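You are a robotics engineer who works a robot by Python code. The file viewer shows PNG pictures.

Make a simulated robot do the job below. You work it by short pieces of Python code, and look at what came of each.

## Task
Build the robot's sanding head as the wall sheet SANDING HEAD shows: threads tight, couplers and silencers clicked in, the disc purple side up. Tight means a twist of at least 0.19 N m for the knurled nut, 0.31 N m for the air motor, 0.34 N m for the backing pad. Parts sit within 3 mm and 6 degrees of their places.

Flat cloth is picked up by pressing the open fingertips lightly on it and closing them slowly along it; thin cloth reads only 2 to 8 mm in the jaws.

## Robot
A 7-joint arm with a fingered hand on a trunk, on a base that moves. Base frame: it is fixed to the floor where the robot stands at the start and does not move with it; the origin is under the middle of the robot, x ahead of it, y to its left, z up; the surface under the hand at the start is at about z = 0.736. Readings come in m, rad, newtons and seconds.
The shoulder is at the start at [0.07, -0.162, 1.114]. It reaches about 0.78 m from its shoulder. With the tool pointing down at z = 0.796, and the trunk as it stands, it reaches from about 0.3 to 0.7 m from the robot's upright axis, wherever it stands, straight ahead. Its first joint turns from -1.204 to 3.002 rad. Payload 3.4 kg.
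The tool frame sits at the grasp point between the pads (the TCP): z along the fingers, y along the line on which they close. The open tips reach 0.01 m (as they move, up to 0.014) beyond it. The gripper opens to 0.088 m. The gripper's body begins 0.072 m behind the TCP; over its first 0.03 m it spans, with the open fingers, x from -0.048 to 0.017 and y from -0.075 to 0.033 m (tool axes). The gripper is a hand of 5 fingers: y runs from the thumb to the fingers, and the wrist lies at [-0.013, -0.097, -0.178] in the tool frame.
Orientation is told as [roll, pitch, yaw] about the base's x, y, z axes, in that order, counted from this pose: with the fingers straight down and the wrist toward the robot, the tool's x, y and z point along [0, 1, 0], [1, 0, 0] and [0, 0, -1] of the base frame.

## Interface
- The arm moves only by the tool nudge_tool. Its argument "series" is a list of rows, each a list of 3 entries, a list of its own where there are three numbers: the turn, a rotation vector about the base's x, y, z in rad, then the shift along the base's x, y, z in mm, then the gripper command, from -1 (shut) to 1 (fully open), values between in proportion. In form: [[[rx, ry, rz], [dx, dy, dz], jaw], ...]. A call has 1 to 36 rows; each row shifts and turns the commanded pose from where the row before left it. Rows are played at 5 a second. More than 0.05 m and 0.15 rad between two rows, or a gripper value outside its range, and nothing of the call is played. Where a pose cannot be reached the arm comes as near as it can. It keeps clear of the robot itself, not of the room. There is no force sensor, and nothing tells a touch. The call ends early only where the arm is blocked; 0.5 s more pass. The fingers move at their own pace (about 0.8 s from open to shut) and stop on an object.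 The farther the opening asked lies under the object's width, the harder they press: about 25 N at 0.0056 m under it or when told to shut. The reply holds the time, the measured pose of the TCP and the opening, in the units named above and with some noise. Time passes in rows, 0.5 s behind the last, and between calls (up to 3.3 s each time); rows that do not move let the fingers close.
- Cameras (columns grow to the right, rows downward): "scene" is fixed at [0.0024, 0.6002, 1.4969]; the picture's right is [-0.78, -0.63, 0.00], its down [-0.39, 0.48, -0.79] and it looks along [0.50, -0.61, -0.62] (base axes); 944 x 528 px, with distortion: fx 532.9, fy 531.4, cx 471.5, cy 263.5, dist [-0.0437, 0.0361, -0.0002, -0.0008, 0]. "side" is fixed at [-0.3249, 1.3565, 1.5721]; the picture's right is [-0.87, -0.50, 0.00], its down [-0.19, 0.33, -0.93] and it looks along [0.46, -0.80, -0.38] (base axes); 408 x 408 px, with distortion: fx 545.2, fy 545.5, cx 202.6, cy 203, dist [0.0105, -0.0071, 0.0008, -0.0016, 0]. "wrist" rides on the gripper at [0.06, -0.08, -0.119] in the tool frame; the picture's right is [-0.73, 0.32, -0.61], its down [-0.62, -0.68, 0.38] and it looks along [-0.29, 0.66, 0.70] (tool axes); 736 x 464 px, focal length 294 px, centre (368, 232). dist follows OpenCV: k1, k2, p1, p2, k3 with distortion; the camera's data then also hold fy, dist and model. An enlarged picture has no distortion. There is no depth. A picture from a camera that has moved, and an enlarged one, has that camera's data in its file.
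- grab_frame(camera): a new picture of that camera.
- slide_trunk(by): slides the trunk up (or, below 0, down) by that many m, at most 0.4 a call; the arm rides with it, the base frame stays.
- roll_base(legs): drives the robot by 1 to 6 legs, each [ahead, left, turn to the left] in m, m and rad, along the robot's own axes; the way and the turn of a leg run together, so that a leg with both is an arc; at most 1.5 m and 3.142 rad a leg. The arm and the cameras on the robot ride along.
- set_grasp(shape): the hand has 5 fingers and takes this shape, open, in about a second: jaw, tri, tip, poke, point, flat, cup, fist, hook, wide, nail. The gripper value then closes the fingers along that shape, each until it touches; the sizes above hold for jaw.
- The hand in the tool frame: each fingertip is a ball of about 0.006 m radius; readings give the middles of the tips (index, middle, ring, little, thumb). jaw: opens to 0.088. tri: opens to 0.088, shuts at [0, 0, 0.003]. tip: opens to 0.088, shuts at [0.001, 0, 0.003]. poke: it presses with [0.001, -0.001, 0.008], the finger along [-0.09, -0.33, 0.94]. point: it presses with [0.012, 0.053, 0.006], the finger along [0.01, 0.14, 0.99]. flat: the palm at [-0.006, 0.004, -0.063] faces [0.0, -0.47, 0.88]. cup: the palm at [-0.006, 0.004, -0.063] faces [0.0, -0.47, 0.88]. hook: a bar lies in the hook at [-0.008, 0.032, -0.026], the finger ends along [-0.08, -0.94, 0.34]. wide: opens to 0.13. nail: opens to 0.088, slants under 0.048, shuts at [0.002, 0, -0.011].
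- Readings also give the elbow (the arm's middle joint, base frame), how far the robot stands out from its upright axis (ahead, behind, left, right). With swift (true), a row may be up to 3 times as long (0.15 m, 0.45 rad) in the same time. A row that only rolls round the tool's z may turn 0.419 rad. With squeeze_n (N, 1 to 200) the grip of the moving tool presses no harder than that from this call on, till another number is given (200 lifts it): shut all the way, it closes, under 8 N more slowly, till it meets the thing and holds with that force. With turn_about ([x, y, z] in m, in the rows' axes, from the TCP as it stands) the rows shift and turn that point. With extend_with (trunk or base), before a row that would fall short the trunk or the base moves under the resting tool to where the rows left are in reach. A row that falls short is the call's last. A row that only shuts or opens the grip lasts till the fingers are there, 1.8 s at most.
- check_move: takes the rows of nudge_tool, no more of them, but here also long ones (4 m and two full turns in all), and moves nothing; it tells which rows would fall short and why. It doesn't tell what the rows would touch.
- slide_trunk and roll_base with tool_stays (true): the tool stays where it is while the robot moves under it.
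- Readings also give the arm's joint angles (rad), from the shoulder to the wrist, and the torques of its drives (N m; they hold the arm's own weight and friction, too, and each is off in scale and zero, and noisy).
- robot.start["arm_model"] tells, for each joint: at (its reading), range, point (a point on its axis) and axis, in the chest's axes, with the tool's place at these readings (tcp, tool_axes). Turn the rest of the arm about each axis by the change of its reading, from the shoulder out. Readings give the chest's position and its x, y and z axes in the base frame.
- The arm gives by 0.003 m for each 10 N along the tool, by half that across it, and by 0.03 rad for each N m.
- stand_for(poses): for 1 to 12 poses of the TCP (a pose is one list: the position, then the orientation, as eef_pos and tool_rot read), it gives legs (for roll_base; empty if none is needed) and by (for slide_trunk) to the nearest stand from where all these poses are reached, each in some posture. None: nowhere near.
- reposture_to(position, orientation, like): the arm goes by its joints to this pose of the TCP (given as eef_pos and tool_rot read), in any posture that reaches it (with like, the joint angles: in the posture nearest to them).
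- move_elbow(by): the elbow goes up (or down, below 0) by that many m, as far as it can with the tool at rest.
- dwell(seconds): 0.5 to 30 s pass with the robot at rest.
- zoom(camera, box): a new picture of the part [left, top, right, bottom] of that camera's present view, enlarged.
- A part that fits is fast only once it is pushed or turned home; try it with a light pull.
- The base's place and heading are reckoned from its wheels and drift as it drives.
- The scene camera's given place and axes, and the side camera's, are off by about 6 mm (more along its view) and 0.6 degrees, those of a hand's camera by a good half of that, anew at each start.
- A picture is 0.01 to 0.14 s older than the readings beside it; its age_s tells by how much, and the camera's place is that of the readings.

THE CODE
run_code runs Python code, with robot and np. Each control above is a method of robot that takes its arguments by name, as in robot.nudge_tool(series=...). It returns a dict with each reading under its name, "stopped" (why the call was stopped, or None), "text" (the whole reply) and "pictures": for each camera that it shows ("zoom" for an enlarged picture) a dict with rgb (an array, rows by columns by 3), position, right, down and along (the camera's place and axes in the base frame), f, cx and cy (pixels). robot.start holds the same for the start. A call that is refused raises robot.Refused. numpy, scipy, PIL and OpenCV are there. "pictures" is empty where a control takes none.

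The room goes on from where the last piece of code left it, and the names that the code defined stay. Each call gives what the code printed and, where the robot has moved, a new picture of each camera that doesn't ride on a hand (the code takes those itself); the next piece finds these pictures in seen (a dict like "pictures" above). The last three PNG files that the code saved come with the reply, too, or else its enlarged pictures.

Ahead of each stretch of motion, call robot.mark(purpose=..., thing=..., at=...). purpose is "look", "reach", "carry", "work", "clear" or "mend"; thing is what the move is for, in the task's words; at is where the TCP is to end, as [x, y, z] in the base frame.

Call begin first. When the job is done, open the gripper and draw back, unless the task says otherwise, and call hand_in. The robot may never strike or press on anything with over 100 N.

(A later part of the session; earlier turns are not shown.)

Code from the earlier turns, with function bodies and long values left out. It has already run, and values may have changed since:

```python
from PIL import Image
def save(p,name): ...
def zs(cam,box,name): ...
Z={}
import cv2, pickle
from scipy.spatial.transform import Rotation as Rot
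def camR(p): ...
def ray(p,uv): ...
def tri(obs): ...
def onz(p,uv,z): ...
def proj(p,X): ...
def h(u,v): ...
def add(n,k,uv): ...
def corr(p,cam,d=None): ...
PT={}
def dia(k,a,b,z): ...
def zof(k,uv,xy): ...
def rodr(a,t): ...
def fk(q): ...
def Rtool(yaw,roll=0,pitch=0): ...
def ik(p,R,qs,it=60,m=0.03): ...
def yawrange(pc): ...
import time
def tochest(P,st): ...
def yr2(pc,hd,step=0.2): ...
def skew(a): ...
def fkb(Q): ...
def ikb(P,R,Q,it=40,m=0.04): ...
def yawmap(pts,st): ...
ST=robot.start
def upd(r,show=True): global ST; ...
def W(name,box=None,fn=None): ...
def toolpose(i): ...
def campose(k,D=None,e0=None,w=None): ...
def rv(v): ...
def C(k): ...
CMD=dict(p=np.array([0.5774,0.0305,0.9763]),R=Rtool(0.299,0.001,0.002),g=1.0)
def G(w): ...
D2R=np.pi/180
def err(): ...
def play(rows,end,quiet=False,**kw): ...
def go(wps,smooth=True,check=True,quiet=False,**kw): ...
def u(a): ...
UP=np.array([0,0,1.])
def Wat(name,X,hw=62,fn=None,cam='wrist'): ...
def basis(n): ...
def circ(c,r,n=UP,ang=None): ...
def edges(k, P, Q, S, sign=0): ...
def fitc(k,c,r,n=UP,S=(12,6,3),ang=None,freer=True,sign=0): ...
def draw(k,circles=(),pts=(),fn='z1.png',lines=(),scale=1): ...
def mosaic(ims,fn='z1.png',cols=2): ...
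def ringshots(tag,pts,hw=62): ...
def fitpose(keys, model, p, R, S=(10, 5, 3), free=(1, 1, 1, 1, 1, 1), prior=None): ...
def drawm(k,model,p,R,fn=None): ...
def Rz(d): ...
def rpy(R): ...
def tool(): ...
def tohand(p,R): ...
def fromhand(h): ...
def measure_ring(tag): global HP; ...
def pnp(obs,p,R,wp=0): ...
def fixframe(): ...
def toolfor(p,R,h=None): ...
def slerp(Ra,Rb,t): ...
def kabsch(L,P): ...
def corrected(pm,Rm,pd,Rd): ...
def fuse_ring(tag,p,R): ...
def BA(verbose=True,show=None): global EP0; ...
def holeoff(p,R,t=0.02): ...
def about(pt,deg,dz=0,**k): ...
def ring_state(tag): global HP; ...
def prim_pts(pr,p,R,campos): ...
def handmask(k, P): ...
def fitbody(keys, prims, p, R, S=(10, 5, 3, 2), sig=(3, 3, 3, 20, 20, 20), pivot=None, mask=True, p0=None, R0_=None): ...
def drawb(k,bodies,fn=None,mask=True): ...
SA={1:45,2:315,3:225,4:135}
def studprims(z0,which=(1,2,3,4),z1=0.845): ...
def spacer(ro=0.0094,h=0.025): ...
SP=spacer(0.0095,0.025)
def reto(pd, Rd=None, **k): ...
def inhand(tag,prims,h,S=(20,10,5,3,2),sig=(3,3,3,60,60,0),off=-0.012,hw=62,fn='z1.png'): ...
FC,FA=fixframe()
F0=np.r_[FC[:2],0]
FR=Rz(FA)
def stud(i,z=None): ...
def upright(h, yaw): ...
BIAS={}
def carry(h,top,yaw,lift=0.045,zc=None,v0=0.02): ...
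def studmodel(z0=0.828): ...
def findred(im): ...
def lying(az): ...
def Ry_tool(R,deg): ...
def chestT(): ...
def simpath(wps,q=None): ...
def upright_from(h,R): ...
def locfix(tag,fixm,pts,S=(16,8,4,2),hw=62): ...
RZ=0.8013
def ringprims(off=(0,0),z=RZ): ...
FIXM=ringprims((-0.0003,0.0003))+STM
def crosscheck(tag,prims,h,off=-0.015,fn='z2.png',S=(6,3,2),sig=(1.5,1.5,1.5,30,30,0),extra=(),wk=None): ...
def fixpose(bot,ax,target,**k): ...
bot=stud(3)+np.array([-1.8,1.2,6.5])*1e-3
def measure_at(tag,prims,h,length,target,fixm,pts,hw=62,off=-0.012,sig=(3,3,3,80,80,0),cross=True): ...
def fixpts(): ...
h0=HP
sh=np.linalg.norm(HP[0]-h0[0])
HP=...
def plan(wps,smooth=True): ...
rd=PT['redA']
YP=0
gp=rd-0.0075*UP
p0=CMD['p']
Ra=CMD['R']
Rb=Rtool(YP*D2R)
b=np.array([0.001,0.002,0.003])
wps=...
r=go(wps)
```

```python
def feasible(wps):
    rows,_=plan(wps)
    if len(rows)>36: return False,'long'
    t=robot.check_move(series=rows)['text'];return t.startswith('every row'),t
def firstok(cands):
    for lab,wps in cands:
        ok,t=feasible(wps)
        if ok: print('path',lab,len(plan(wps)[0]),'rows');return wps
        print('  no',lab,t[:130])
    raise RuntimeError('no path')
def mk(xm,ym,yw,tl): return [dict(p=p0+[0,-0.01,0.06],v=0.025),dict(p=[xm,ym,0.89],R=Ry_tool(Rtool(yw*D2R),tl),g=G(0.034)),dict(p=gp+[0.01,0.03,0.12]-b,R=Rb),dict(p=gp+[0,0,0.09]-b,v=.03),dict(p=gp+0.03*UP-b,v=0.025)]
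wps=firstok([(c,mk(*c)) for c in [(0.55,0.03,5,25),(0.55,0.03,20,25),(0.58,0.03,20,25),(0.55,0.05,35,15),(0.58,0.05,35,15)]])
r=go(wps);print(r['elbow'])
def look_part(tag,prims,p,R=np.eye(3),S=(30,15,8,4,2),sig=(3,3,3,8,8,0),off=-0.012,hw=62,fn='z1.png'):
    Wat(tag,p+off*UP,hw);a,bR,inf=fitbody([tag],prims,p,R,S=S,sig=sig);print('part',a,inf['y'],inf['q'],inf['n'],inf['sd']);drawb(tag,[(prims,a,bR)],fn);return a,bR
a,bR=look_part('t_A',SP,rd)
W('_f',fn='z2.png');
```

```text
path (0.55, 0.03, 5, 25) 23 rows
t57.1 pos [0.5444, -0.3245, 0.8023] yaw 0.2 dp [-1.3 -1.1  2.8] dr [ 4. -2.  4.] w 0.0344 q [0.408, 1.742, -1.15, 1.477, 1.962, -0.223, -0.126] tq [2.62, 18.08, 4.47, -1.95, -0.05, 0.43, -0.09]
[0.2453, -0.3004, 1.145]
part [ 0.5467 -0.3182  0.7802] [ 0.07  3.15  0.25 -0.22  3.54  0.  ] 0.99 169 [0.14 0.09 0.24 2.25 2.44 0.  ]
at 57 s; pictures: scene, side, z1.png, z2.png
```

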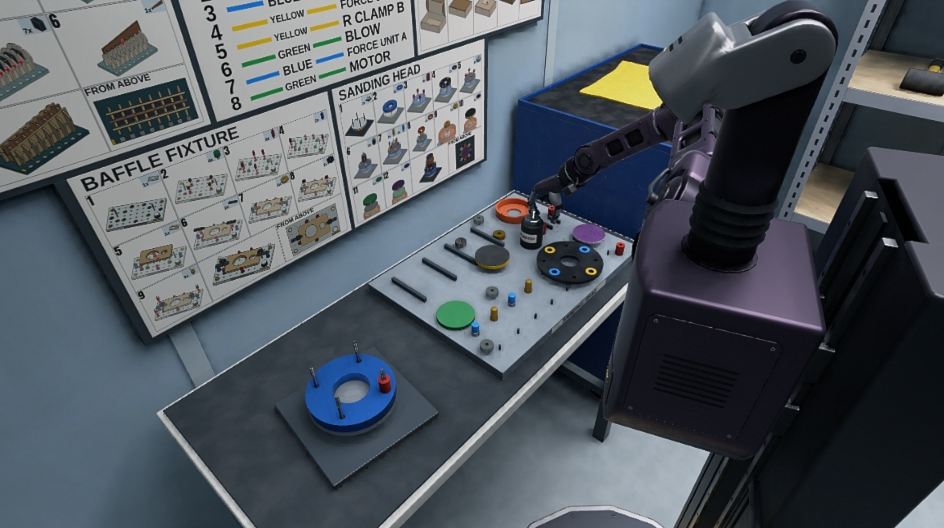

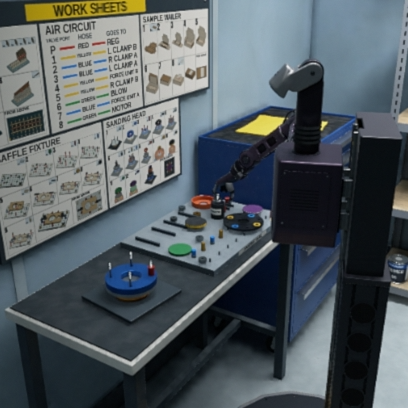

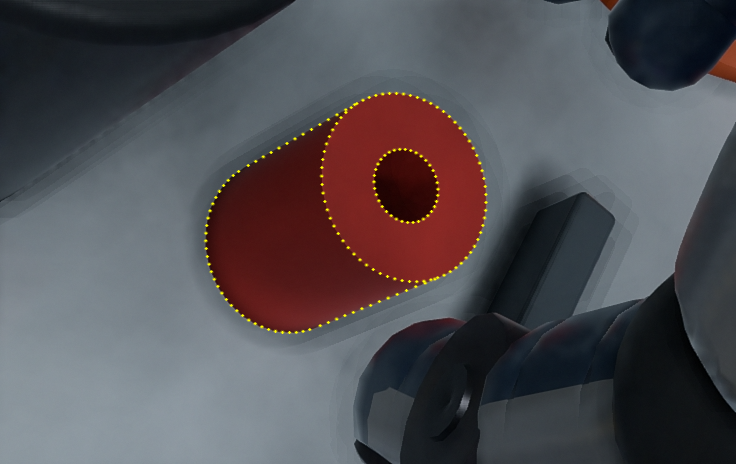

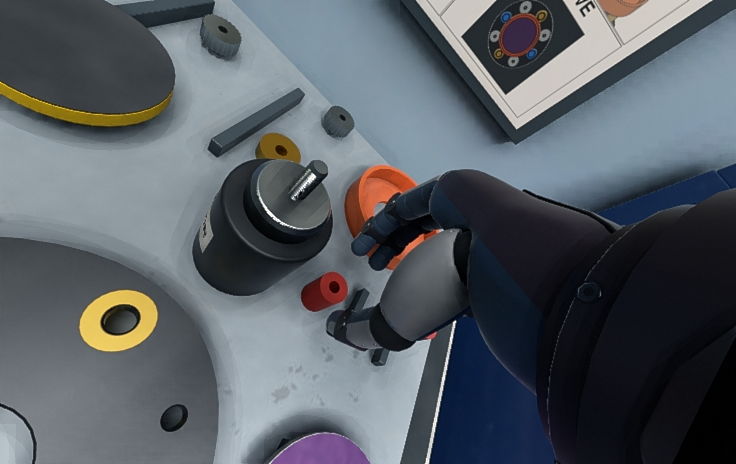

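```python
Wat('u_mot',PT['spindle']-0.04*UP,120);Wat('u_nutA',PT['nutA']);Wat('u_nutB',PT['nutB']);Wat('u_wash',PT['wash']);Wat('u_pl',PT['pl_y1'],130);W('u_sheet',[440,0,610,110]);Wat('u_pad',np.array([.565,-.148,.775]),130)
def grasp(a,Rp,dz,w,sq,yoff=0.0015,v=0.012,xoff=0.0):
    pk=a-dz*UP-yoff*Rp[:,1]-xoff*Rp[:,0]
    go([reto(pk,Rp,v=v)],quiet=True)
    r=go([dict(g=G(w),n=1)],smooth=False,check=False,squeeze_n=sq);print(np.round(np.array(r['fingertips'])[[0,1,4]]*1000,1).tolist())
    return (Rp.T@(a-pk),Rp.T)
HP=grasp(a,Rb,0.0062,0.0095,8)
HP=inhand('t_A1',SP,HP,fn='z1.png')
r=go([dict(p=CMD['p']+0.012*UP,v=0.006)]);print(np.round(np.array(r['fingertips'])[[0,1,4]]*1000,1).tolist())
HP=inhand('t_A2',SP,HP,fn='z2.png')
mosaic([Z[k]['rgb'] for k in ['u_mot','u_nutA','u_sheet','u_pad']],'z3.png')
```

```text
t60.2 pos [0.5453, -0.317, 0.7744] yaw -0.2 dp [-1.2  0.1  3.2] dr [-4.  2.  1.] w 0.0152 q [0.311, 1.682, -1.096, 1.461, 1.738, -0.171, 0.089] tq [2.95, 18.79, 4.01, -1.59, 0.01, 0.52, -0.07]
[[6.6, 9.2, 3.8], [-7.9, 13.8, 3.1], [1.2, -12.3, 1.9]]
in hand [-1.2  0.8 -4.3] axis [-10.  71.] world [ 0.5462 -0.3182  0.7787] [-1.03 -3.87 -0.15] 0.62 48 [0.47 0.3  0.6  5.54 8.37 0.  ]
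t61.3 pos [0.5458, -0.3162, 0.7846] yaw -0.2 dp [-0.7  0.9  1.4] dr [-4.  2.  1.] w 0.0131 q [0.318, 1.714, -1.089, 1.487, 1.749, -0.187, 0.091] tq [3.15, 19.32, 3.85, -1.75, 0.05, 0.41, -0.08]
[[6.6, 9.2, 3.8], [-5.8, 13.6, 3.3], [-0.5, -13.3, 2.0]]
in hand [-1.7  2.3 -1.6] axis [-74.  43.] world [ 0.5481 -0.3179  0.7862] [-4.71 -2.23  0.04] 0.61 57 [0.43 0.3  0.58 5.17 7.33 0.  ]
at 61 s; pictures: scene, side, z1.png, z2.png, z3.png
```

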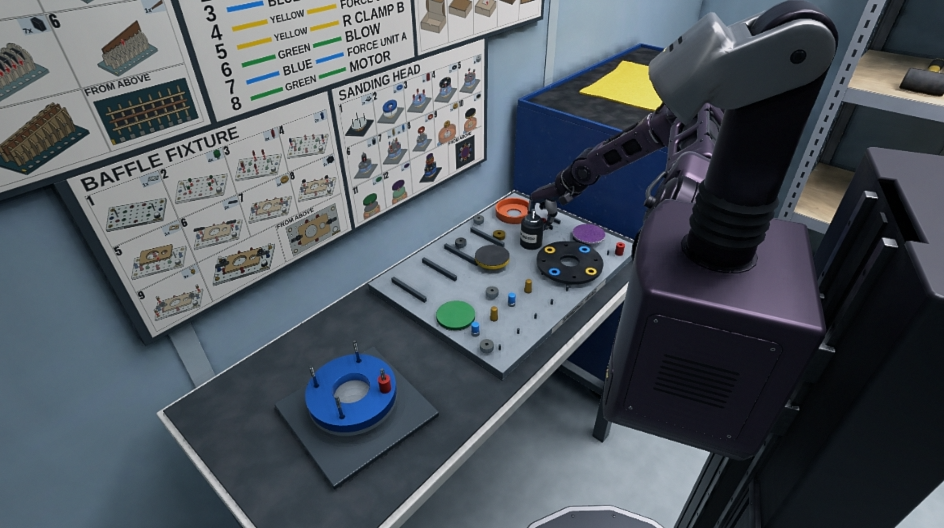

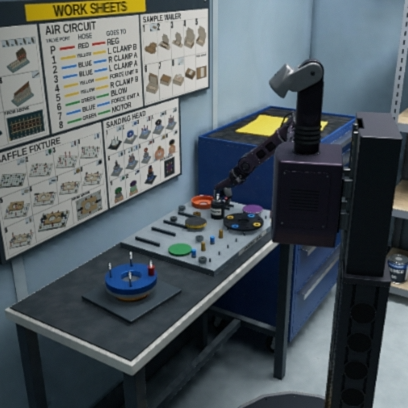

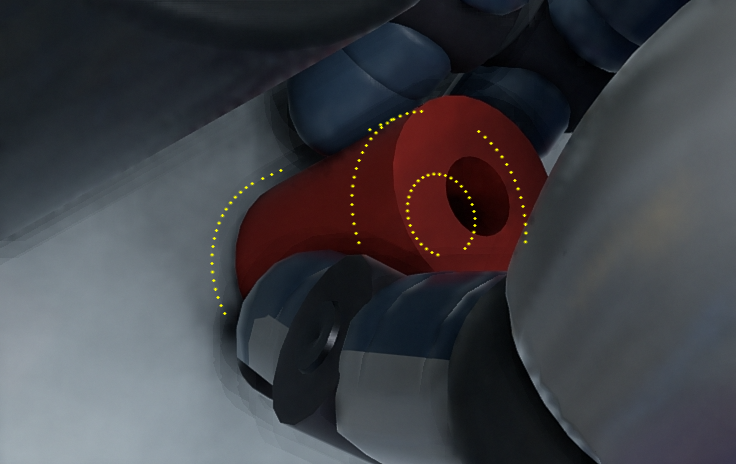

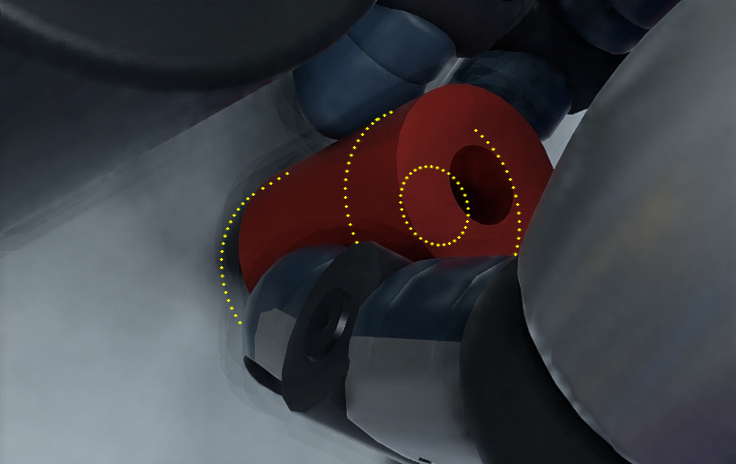

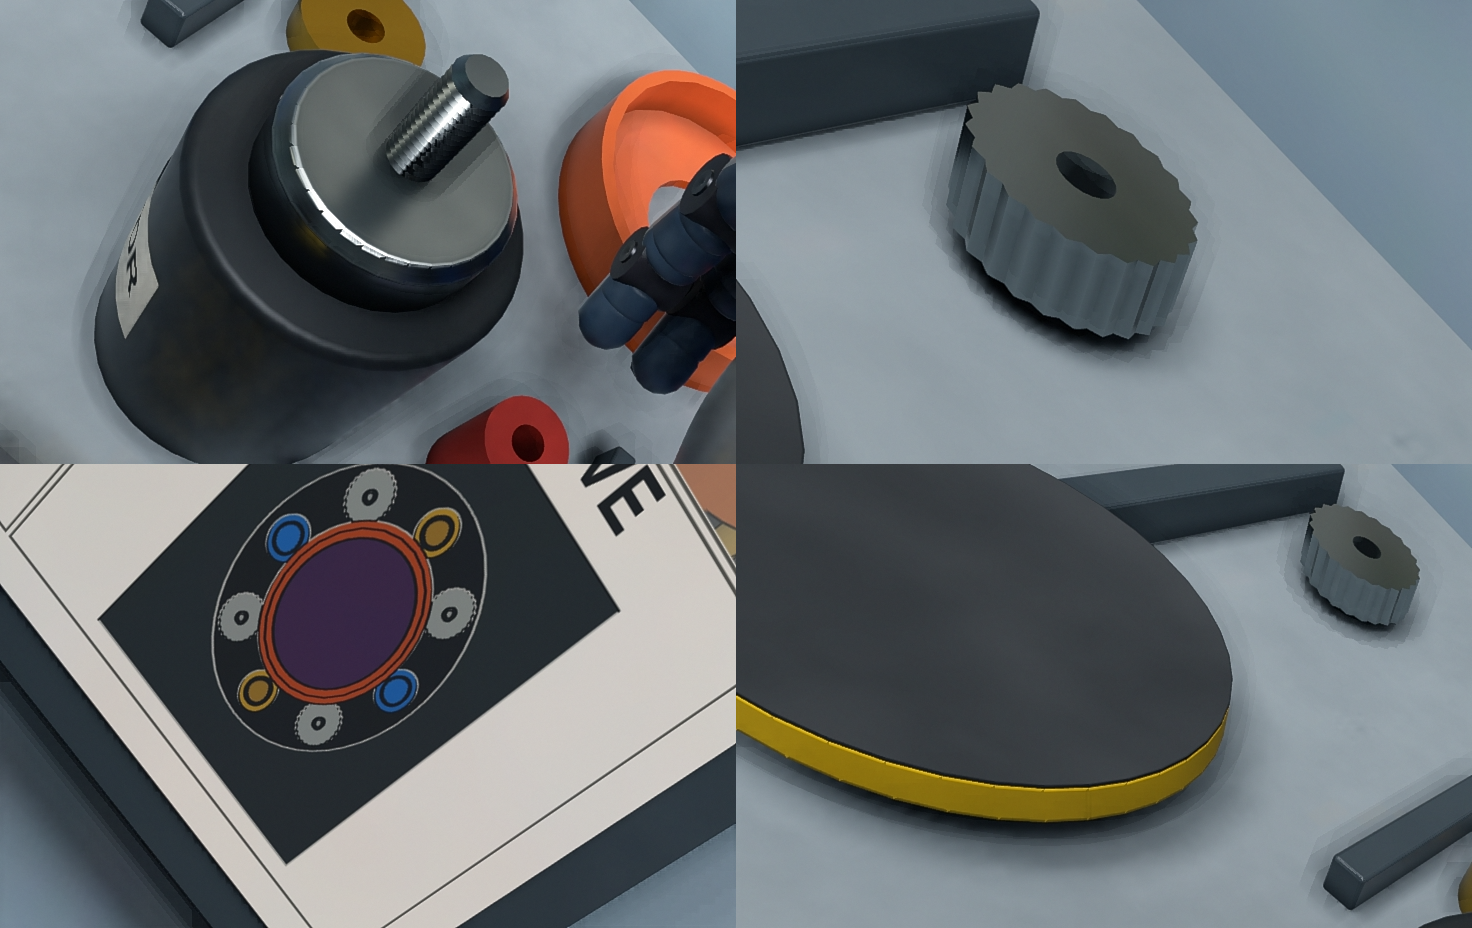

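```python
def score(k,prims,p,R,mask=True):
    cam=C(k);tot=0;n=0
    for pr in prims:
        for L,Q in prim_pts(pr,p,R,cam['position']):
            P=p+L@R.T;f,nn,ok=edges(k,P,p+Q@R.T,2)
            m=handmask(k,P) if mask else np.ones(len(P),bool)
            e=np.abs(((proj(cam,P)-f)*nn).sum(1));tot+=((e<0.8)&ok&m).sum();n+=m.sum()
    return tot,n
def fitmulti(k,prims,p,R,sig,step=0.0025,rng=1,S=(16,8,4,2)):
    cam=C(k);best=None
    for i in range(-rng,rng+1):
        for j in range(-rng,rng+1):
            try: a,b,inf=fitbody([k],prims,p+step*(i*cam['right']+j*cam['down']),R,S=S,sig=sig)
            except Exception as e: continue
            sc=score(k,prims,a,b)[0]
            if best is None or sc>best[0]: best=(sc,a,b,inf)
    return best[1:]
def inhand(tag,prims,h,S=(20,10,5,3,2),sig=(3,3,3,60,60,0),off=-0.012,hw=62,fn='z1.png',nmin=85,new=True):
    p0,R0_=fromhand(h)
    if new: Wat(tag,p0+off*R0_[:,2],hw)
    p,R,inf=fitbody([tag],prims,p0,R0_,S=S,sig=sig)
    if score(tag,prims,p,R)[0]<nmin: p,R,inf=fitmulti(tag,prims,p0,R0_,sig)
    h=tohand(p,R)
    print('in hand',np.round(h[0]*1000,1),'axis',np.round(-h[1][:,2]*1000)[:2],'world',p,np.round(R[:2,2]*1000),score(tag,prims,p,R),inf['sd'])
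    if fn: drawb(tag,[(prims,p,R)],fn)
    return h
t=time.time();HP=(np.array([-.003,.002,-.0062]),Rb.T);HP=inhand('t_A2',SP,HP,new=False);print(time.time()-t)
Wat('t_As',np.array(ST['eef_pos'])+0.01*UP,45,cam='scene',fn='z2.png');
```

```text
in hand [-1.5  2.1 -8.9] axis [  5. -36.] world [ 0.5479 -0.3176  0.7935] [40.  3.] (np.int64(98), np.int64(113)) [0.24 0.16 0.32 3.36 4.83 0.  ]
0.8014070987701416
at 61 s; pictures: z1.png, z2.png
```

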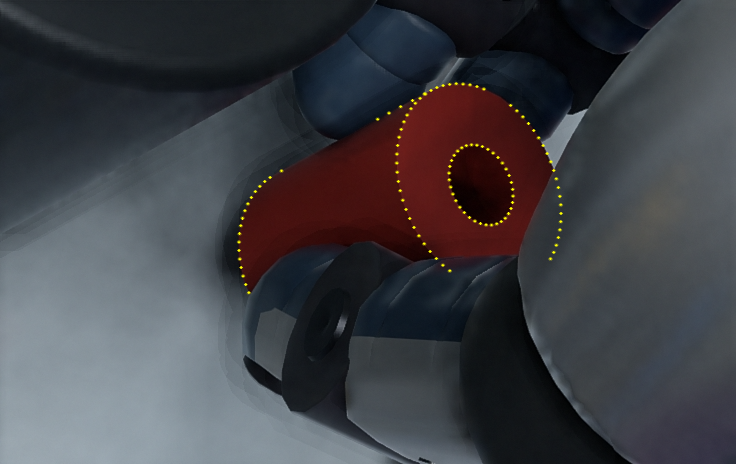

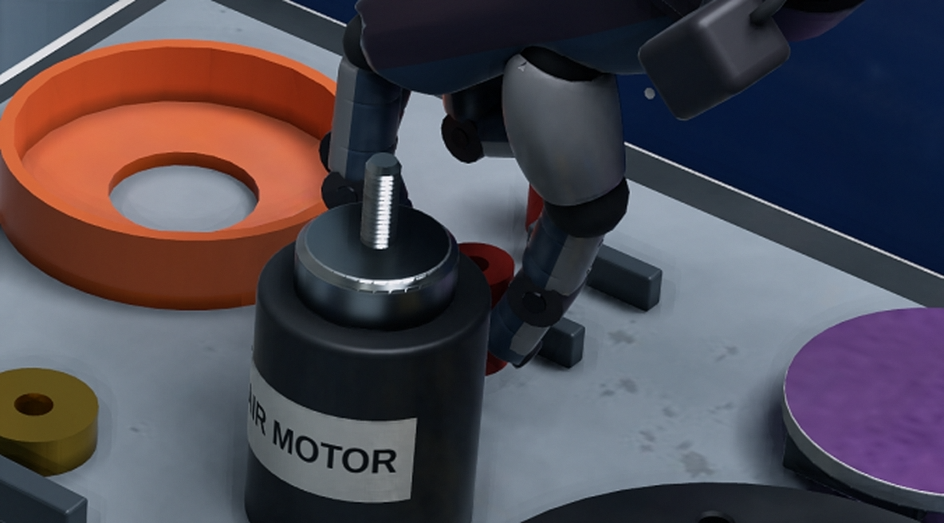

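```python
BIAS['fix']=np.array([0.0015,0.0025,0.001])
def carry(h,top,yaw,zl,zc=None,v0=0.022,xm=None,v=0.04,R=None,vend=0.012):
    tR=upright(h,yaw) if R is None else R;tp=np.array(top)-tR@h[0]-BIAS['fix']
    zc=max(tp[2]+0.014,zl) if zc is None else zc
    p0=CMD['p'];Ra=CMD['R'];d=tp-p0;d[2]=0;L=np.linalg.norm(d);dh=d/L
    def mk(dx,f):
        m=(p0+tp)/2+[dx,0,0];m[2]=zc
        return [dict(p=p0+0.012*UP,v=0.012),dict(p=np.r_[p0[:2],zl],v=v0),dict(p=m,R=slerp(Ra,tR,f),v=v),dict(p=np.r_[(tp-dh*0.012)[:2],zc],R=tR,v=v),dict(p=tp,v=vend)]
    return go(firstok([((dx,f),mk(dx,f)) for dx in (0,0.03,0.06) for f in (0.55,0.8,1.0)]),check=False)
robot.mark(purpose='carry',thing='red spacer',at=stud(2,0.818).tolist())
r=carry(HP,stud(2)+0.031*UP,45,0.885,v0=0.03);print(np.round(np.array(r['fingertips'])[[0,1,4]]*1000,1).tolist())
HP,b1,a1,b2,a2=measure_at('v',SP,HP,0.025,stud(2),FIXM,fixpts())
```

```text
path (0, 0.55) 22 rows
t66.7 pos [0.5459, 0.2492, 0.8702] yaw 44.9 dp [-1.7  0.8  1.4] dr [-0. -4. -2.] w 0.0101 q [1.131, 0.628, -1.239, 1.913, 0.794, -1.229, 0.749] tq [8.63, 1.89, 5.31, 1.16, -0.22, 0.4, -0.08]
[[8.9, 11.4, 2.3], [-7.6, 11.7, 2.5], [0.4, -11.3, 1.7]]
in hand [ -1.7   3.5 -11.4] axis [ 53. -65.] world [0.5492 0.2503 0.8817] [ 51. -13.] (np.int64(26), np.int64(116)) [ 0.58  0.15  0.61 13.3   6.88  0.  ]
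cam fix [  0.4   0.   -0.5   1.8 -10.6   1.6] 0.67 706 [0.04 0.04 0.1  0.65 0.69 0.44]
wrist: off [-2.8 -0.4  8.5] [ 40. -14.]
joint {'q': 0.54, 'n': 41, 'y': array([ 0.11, -0.48,  0.28,  0.44,  0.23,  0.  ]), 'sd': array([ 0.51,  0.34,  0.54, 16.84, 24.8 ,  0.  ])}
fixed: off [-2.7 -0.9  8.8] [ 41. -15.]
at 67 s; pictures: scene, side, z1.png, z2.png
```

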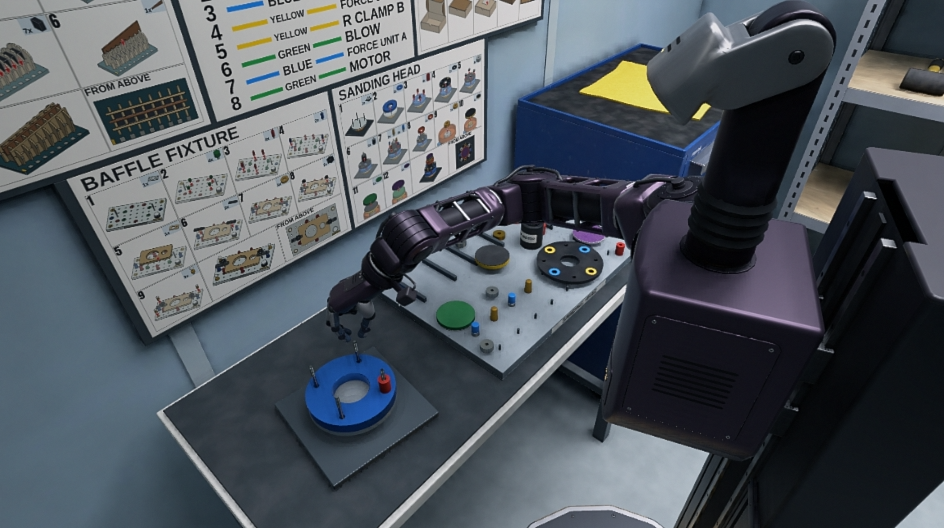

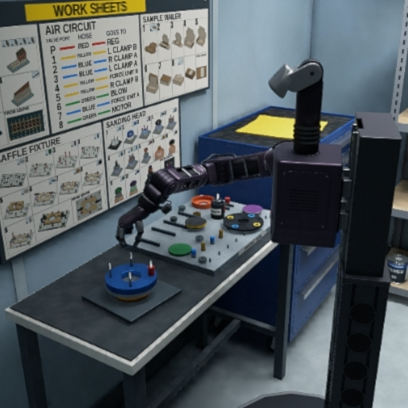

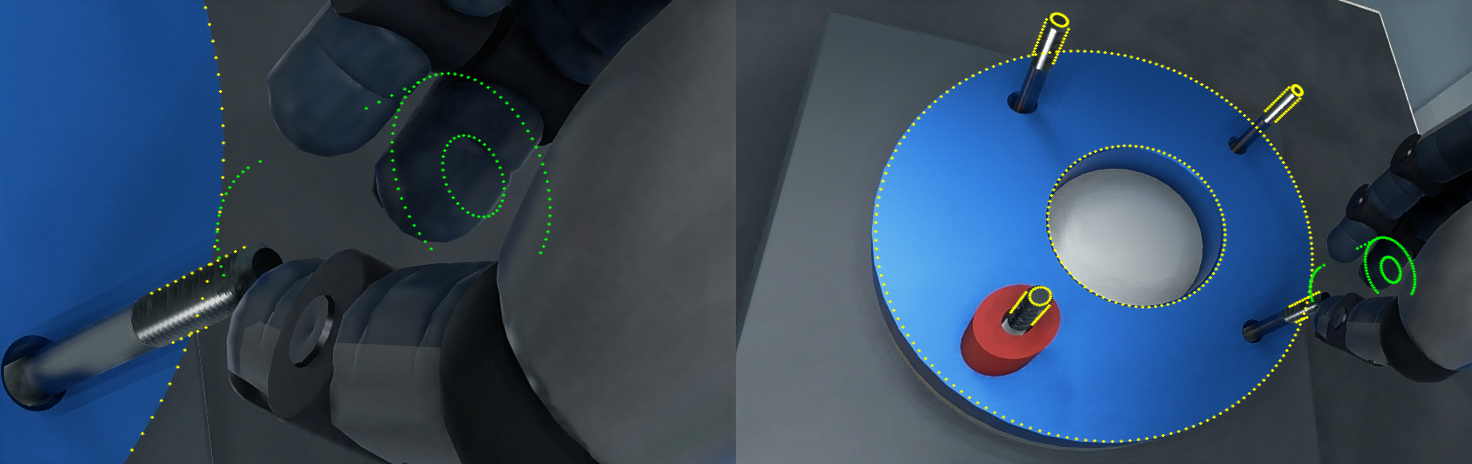

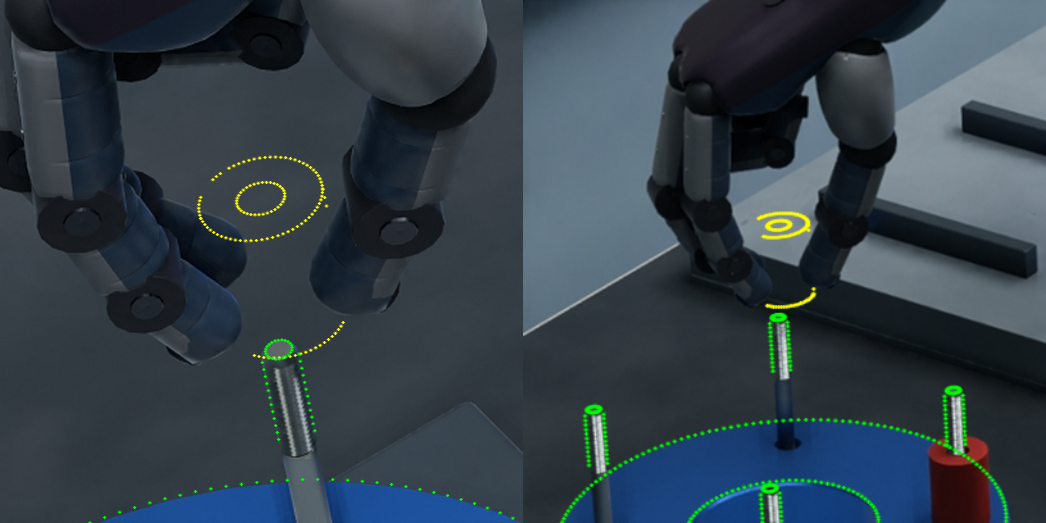

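```python
print(r['text'])
for c in ['scene','side','wrist']:
    p=robot.grab_frame(camera=c)['pictures'][c];print(c,[(int(a[0]),int(a[1]),n) for a,n in findred(p['rgb'])])
zs('scene',[370,180,660,380],'z1.png');zs('side',[150,170,290,280],'z2.png');Image.open('z2.png').resize((816,816),Image.LANCZOS).save('z2.png');W('_f',fn='z3.png');
```

```text
clock: 66.7
eef_pos: [0.5459, 0.2492, 0.8702]
tool_rot: [-0.008, -0.038, 0.784]
width: 0.0101
shape: tri
fingertips: [[0.0089, 0.0114, 0.0023], [-0.0076, 0.0117, 0.0025], [-0.0211, -0.0062, -0.0469], [-0.0295, -0.0064, -0.0518], [0.0004, -0.0113, 0.0017]]
joint angles: [1.131, 0.628, -1.239, 1.913, 0.794, -1.229, 0.749]
joint torques: [8.63, 1.89, 5.31, 1.16, -0.22, 0.4, -0.08]
elbow: [0.4349, -0.0897, 1.0071]
joints allow a turn about the tool's z of: [2.094, -1.92]
trunk travel left (down, up): [-0.6, 0.34]
robot x, y, heading: [0.036, 0.1275, 0.299]
stands out: [0.566, 0.261, 0.261, 0.391]
chest position: [0.041, 0.1271, 1.1138]
chest axes: [[0.9558, 0.294, -0.0008], [-0.294, 0.9558, 0.0015], [0.0012, -0.0012, 1.0]]
scene [(122, 42, 6), (21, 62, 5), (14, 66, 8), (7, 69, 7), (1, 73, 8), (428, 76, 5), (545, 226, 5), (620, 248, 73), (385, 383, 112)]
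side [(98, 43, 4), (66, 48, 12), (202, 198, 77), (227, 200, 10), (201, 205, 51), (151, 270, 18)]
wrist [(573, 83, 6), (622, 133, 9), (634, 187, 10), (538, 189, 13), (171, 310, 1234)]
at 67 s; pictures: z1.png, z2.png, z3.png
```

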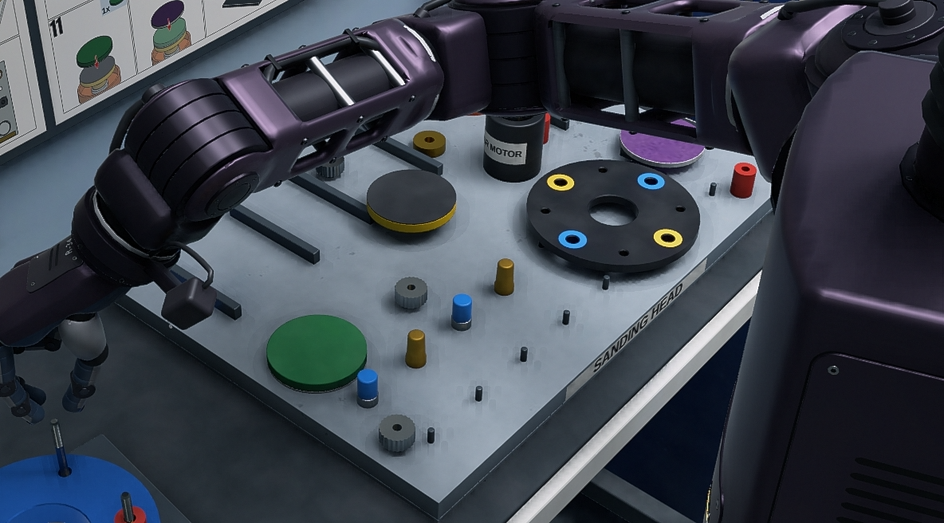

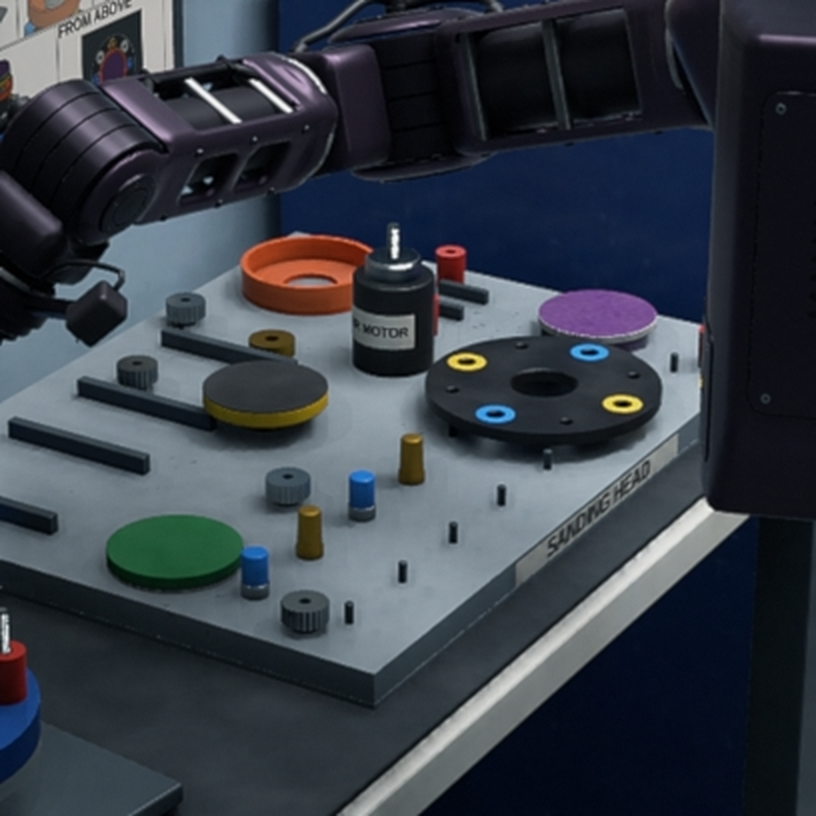

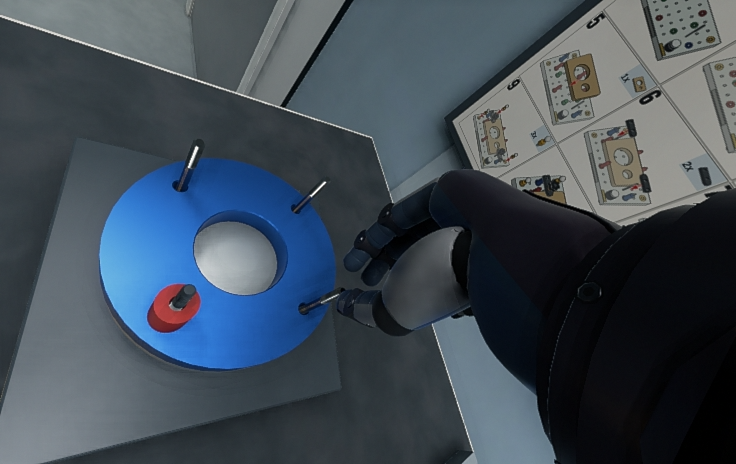

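```python
def towarp(k,ref):
    a,b=Z[k],Z[ref];s=b['f']/a['f'];Mx=np.array([[s,0,b['cx']-s*a['cx']],[0,s,b['cy']-s*a['cy']]]);return cv2.warpAffine(a['rgb'],Mx,(736,464))
def bright(im,g=0.6): return (255*(im/255.)**g).astype(np.uint8)
ims=[bright(towarp(k,'t_A2')) for k in ['l1','t_A1','t_A2','v1']]
for im in ims:
    for x in range(200,700,100): cv2.line(im,(x,0),(x,463),(255,255,255),1)
    for y in range(100,464,100): cv2.line(im,(0,y),(735,y),(255,255,255),1)
mosaic(ims,'z1.png')
for k in ['l1','t_A1','t_A2']:
    s=Z[k]['st'];tp,tR=toolpose(s);p0=tp+tR@np.array([-.0015,.002,-.009])
    a_,b_,inf=fitmulti(k,SP,p0,np.eye(3),(3,3,3,60,60,0));print(k,np.round(tR.T@(a_-tp)*1000,1),np.round(tR.T@b_[:,2]*1000),score(k,SP,a_,b_),a_)
Wat('w_s',PT['redA'],45,cam='scene');Wat('w_d',PT['redA'],30,cam='side')
mosaic([drawb('w_s',[(SP,PT['redA'],np.eye(3))],mask=False),drawb('w_d',[(SP,PT['redA'],np.eye(3))],mask=False)],'z2.png')
```

```text
l1 [-0.3  2.5 -9.2] [    4.    20. -1000.] (np.int64(110), np.int64(120)) [ 0.4179 -0.0216  0.7821]
t_A1 [-2.6  3.2 -6.7] [   1.   39. -999.] (np.int64(84), np.int64(95)) [ 0.5485 -0.3196  0.7811]
t_A2 [-1.4  2.  -9. ] [  -5.   36. -999.] (np.int64(98), np.int64(112)) [ 0.5479 -0.3176  0.7936]
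at 67 s; pictures: z1.png, z2.png
```

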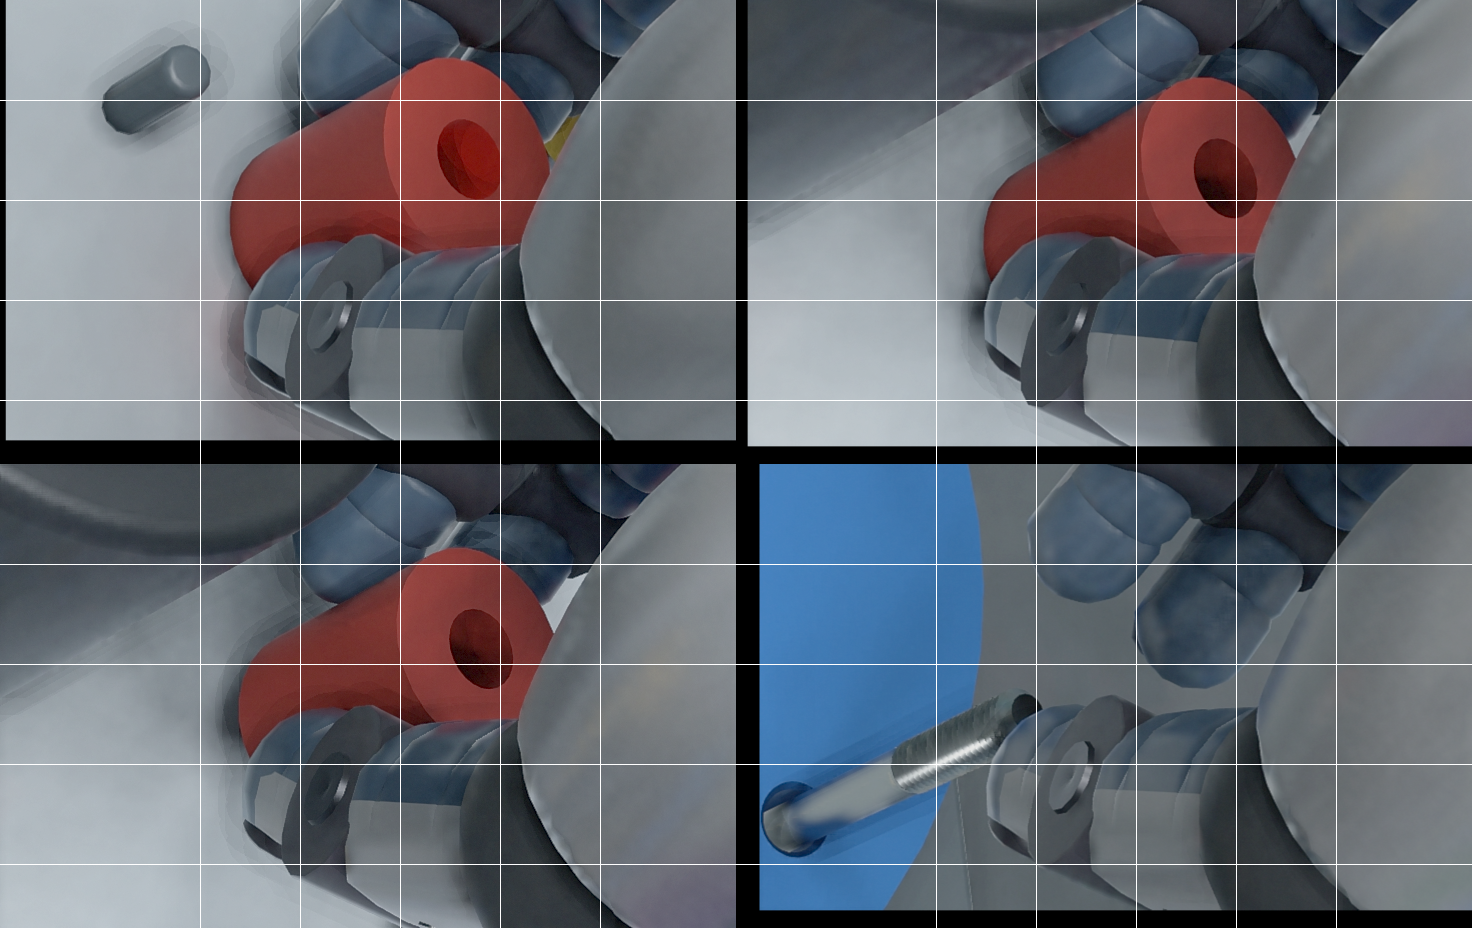

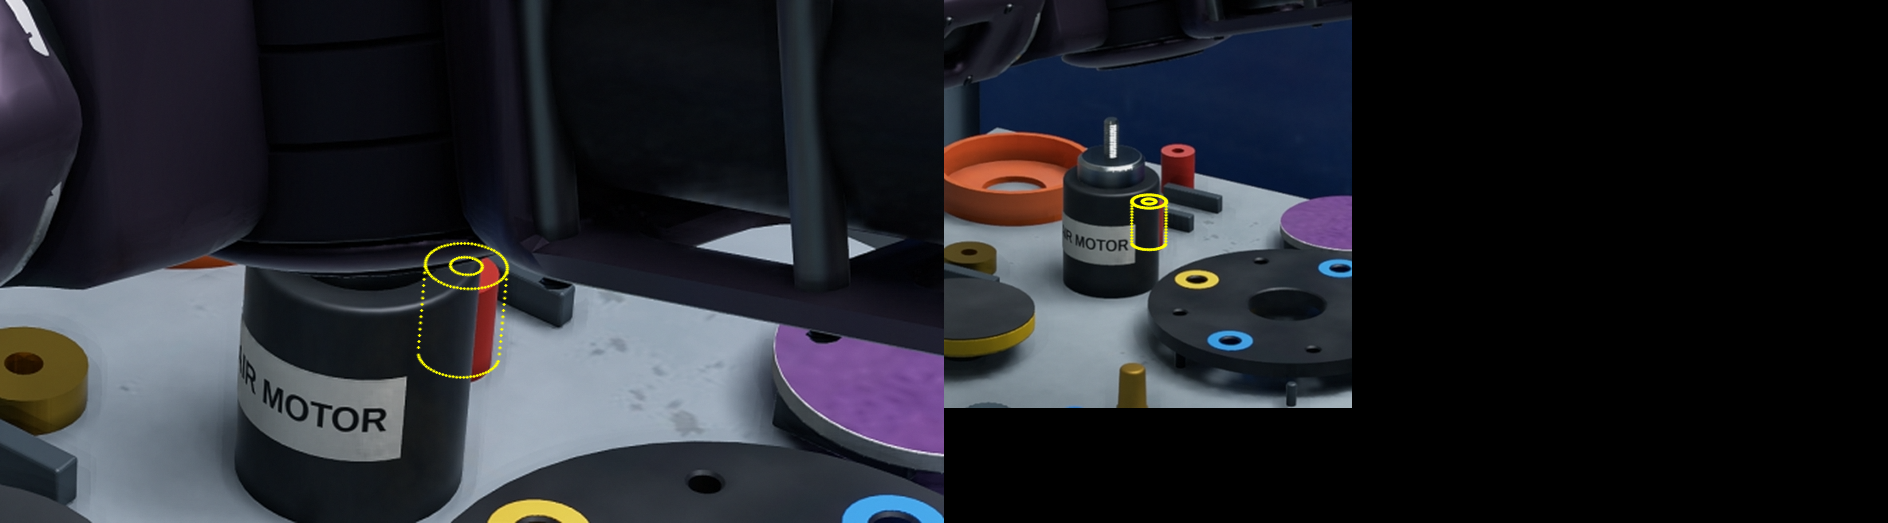

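```python
def reach(gp,Rb,w,hover=0.03,zc=0.89,up=0.0,b=np.array([0.0,0.0,0.003]),side=None):
    p0=CMD['p'];Ra=CMD['R'];tp=np.array(gp)-b;d=tp-p0;d[2]=0;dh=d/np.linalg.norm(d)
    def mk(dx,f):
        m=(p0+tp)/2+[dx,0,0];m[2]=zc;w0=[dict(p=p0+up*UP,v=0.03)] if up else []
        return w0+[dict(p=m,R=slerp(Ra,Rb,f),g=G(w)),dict(p=np.r_[(tp-dh*0.012)[:2],zc],R=Rb),dict(p=np.r_[tp[:2],max(zc-0.025,tp[2]+hover+0.005)],v=0.03),dict(p=tp+hover*UP,v=0.028)]
    return go(firstok([((dx,f),mk(dx,f)) for dx in (0,0.03,0.06) for f in (0.5,0.25,0.8,0.0)]),check=False)
rd=np.array([0.548,-0.3175,0.780]);Rb=Rtool(0)
robot.mark(purpose='mend',thing='red spacer',at=(rd-0.007*UP).tolist())
r=reach(rd-0.007*UP,Rb,0.034,zc=0.885,b=np.array([-0.001,-0.001,0.003]))
a,bR=look_part('t_A3',SP,rd)
```

```text
path (0, 0.5) 19 rows
t71.6 pos [0.5485, -0.3144, 0.8009] yaw -0.1 dp [-0.5  2.1  0.9] dr [ 0.  0. -1.] w 0.0338 q [0.771, 1.724, -1.407, 1.515, 1.648, -0.312, 0.126] tq [2.38, 13.73, 4.75, -1.13, -0.05, 0.46, -0.04]
part [ 0.5452 -0.3158  0.7799] [-2.75  1.72 -0.13  0.59  3.95  0.  ] 0.99 129 [0.18 0.12 0.31 2.41 3.05 0.  ]
at 72 s; pictures: scene, side, z1.png
```

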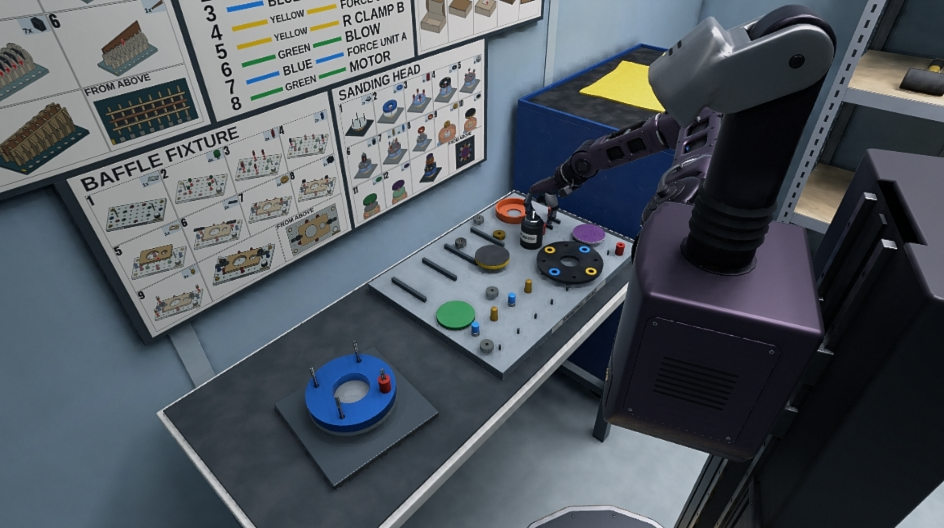

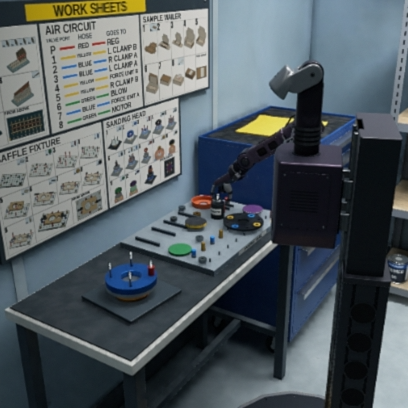

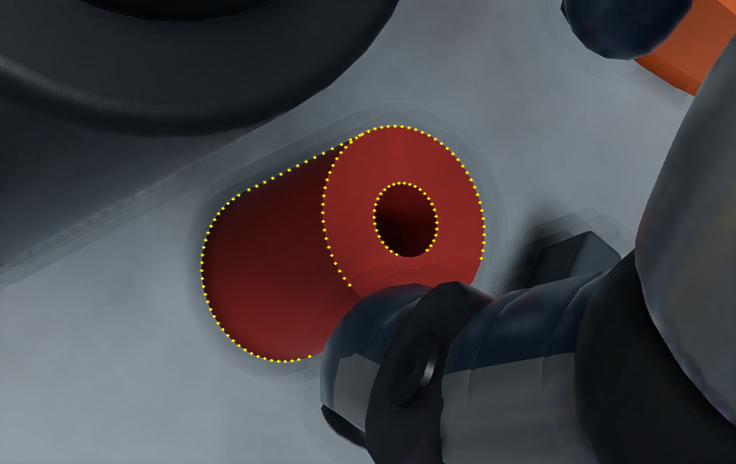

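```python
def tips(r=None): return np.round(np.array((r or ST)['fingertips'])[[0,1,4]]*1000,1).tolist()
pk=a-0.0075*UP-0.0005*Rb[:,1]
go([reto(pk,Rb,v=0.012)])
HP=(Rb.T@(a-pk),Rb.T);HP=inhand('x0',SP,HP,fn=None)
if abs(HP[0][0])>0.0009:
    go([dict(p=CMD['p']+HP[0][0]*Rb[:,0],n=1)]);HP=inhand('x0',SP,(HP[0]*[0,1,1],HP[1]),fn=None)
r=go([dict(g=G(0.004),n=1)],smooth=False,check=False,squeeze_n=7);print(tips())
HP=inhand('x1',SP,HP,fn=None)
r=go([dict(p=CMD['p']+0.004*UP,n=1)]);print(tips());HP=inhand('x2',SP,HP,fn=None)
ks=['x1','x2']
for i in range(2):
    r=upd(robot.dwell(seconds=0.8),False);print(r['width'],tips());HP=inhand('x%d'%(3+i),SP,HP,fn=None);ks.append('x%d'%(3+i))
mosaic([bright(towarp(k,'t_A2')) for k in ks],'z1.png')
```

```text
t72.7 pos [0.5452, -0.3164, 0.7737] yaw 0.0 dp [-0.   1.5  2.2] dr [-0.  2. -1.] w 0.0338 q [0.742, 1.677, -1.459, 1.466, 1.686, -0.23, 0.089] tq [2.59, 14.66, 4.25, -1.57, -0.03, 0.55, -0.06]
in hand [ 0.5  1.8 -6.7] axis [-1. -1.] world [ 0.547  -0.3159  0.7804] [3. 1.] (np.int64(161), np.int64(165)) [0.13 0.1  0.19 2.28 2.47 0.  ]
t73.8 pos [0.5453, -0.3167, 0.7742] yaw 0.0 dp [0.1 1.2 2.7] dr [ 0.  0. -1.] w 0.0158 q [0.742, 1.677, -1.457, 1.466, 1.684, -0.23, 0.091] tq [2.74, 14.33, 4.33, -1.36, 0.02, 0.51, -0.09]
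[[6.8, 11.8, 3.3], [-8.6, 12.5, 3.0], [-0.9, -13.3, 1.5]]
in hand [ 0.6  3.1 -8. ] axis [-20. -34.] world [ 0.5484 -0.3161  0.7822] [34. 20.] (np.int64(114), np.int64(132)) [0.19 0.13 0.26 2.66 3.68 0.  ]
t74.4 pos [0.5463, -0.3165, 0.7772] yaw 0.0 dp [1.1 1.4 1.7] dr [ 0.  0. -1.] w 0.0141 q [0.745, 1.684, -1.45, 1.471, 1.682, -0.241, 0.093] tq [3.09, 15.06, 4.42, -1.55, 0.08, 0.42, -0.1]
[[6.9, 10.7, 3.1], [-8.6, 12.5, 3.0], [-0.7, -12.8, 1.5]]
in hand [-0.9  0.9 -7.5] axis [22. -5.] world [ 0.5472 -0.3174  0.7847] [  5. -22.] (np.int64(107), np.int64(118)) [0.21 0.13 0.28 2.69 3.81 0.  ]
0.0141 [[6.9, 10.7, 3.1], [-8.6, 12.5, 3.0], [-0.7, -12.8, 1.5]]
in hand [-0.8  0.9 -7.6] axis [21. -5.] world [ 0.5472 -0.3174  0.7846] [  5. -21.] (np.int64(112), np.int64(118)) [0.21 0.14 0.29 2.75 3.68 0.  ]
0.0141 [[6.9, 10.7, 3.1], [-8.6, 12.5, 3.0], [-0.7, -12.8, 1.5]]
in hand [-0.8  0.9 -7.4] axis [22. -6.] world [ 0.5472 -0.3174  0.7844] [  6. -22.] (np.int64(110), np.int64(117)) [0.21 0.13 0.28 2.74 3.81 0.  ]
at 76 s; pictures: scene, side, z1.png
```

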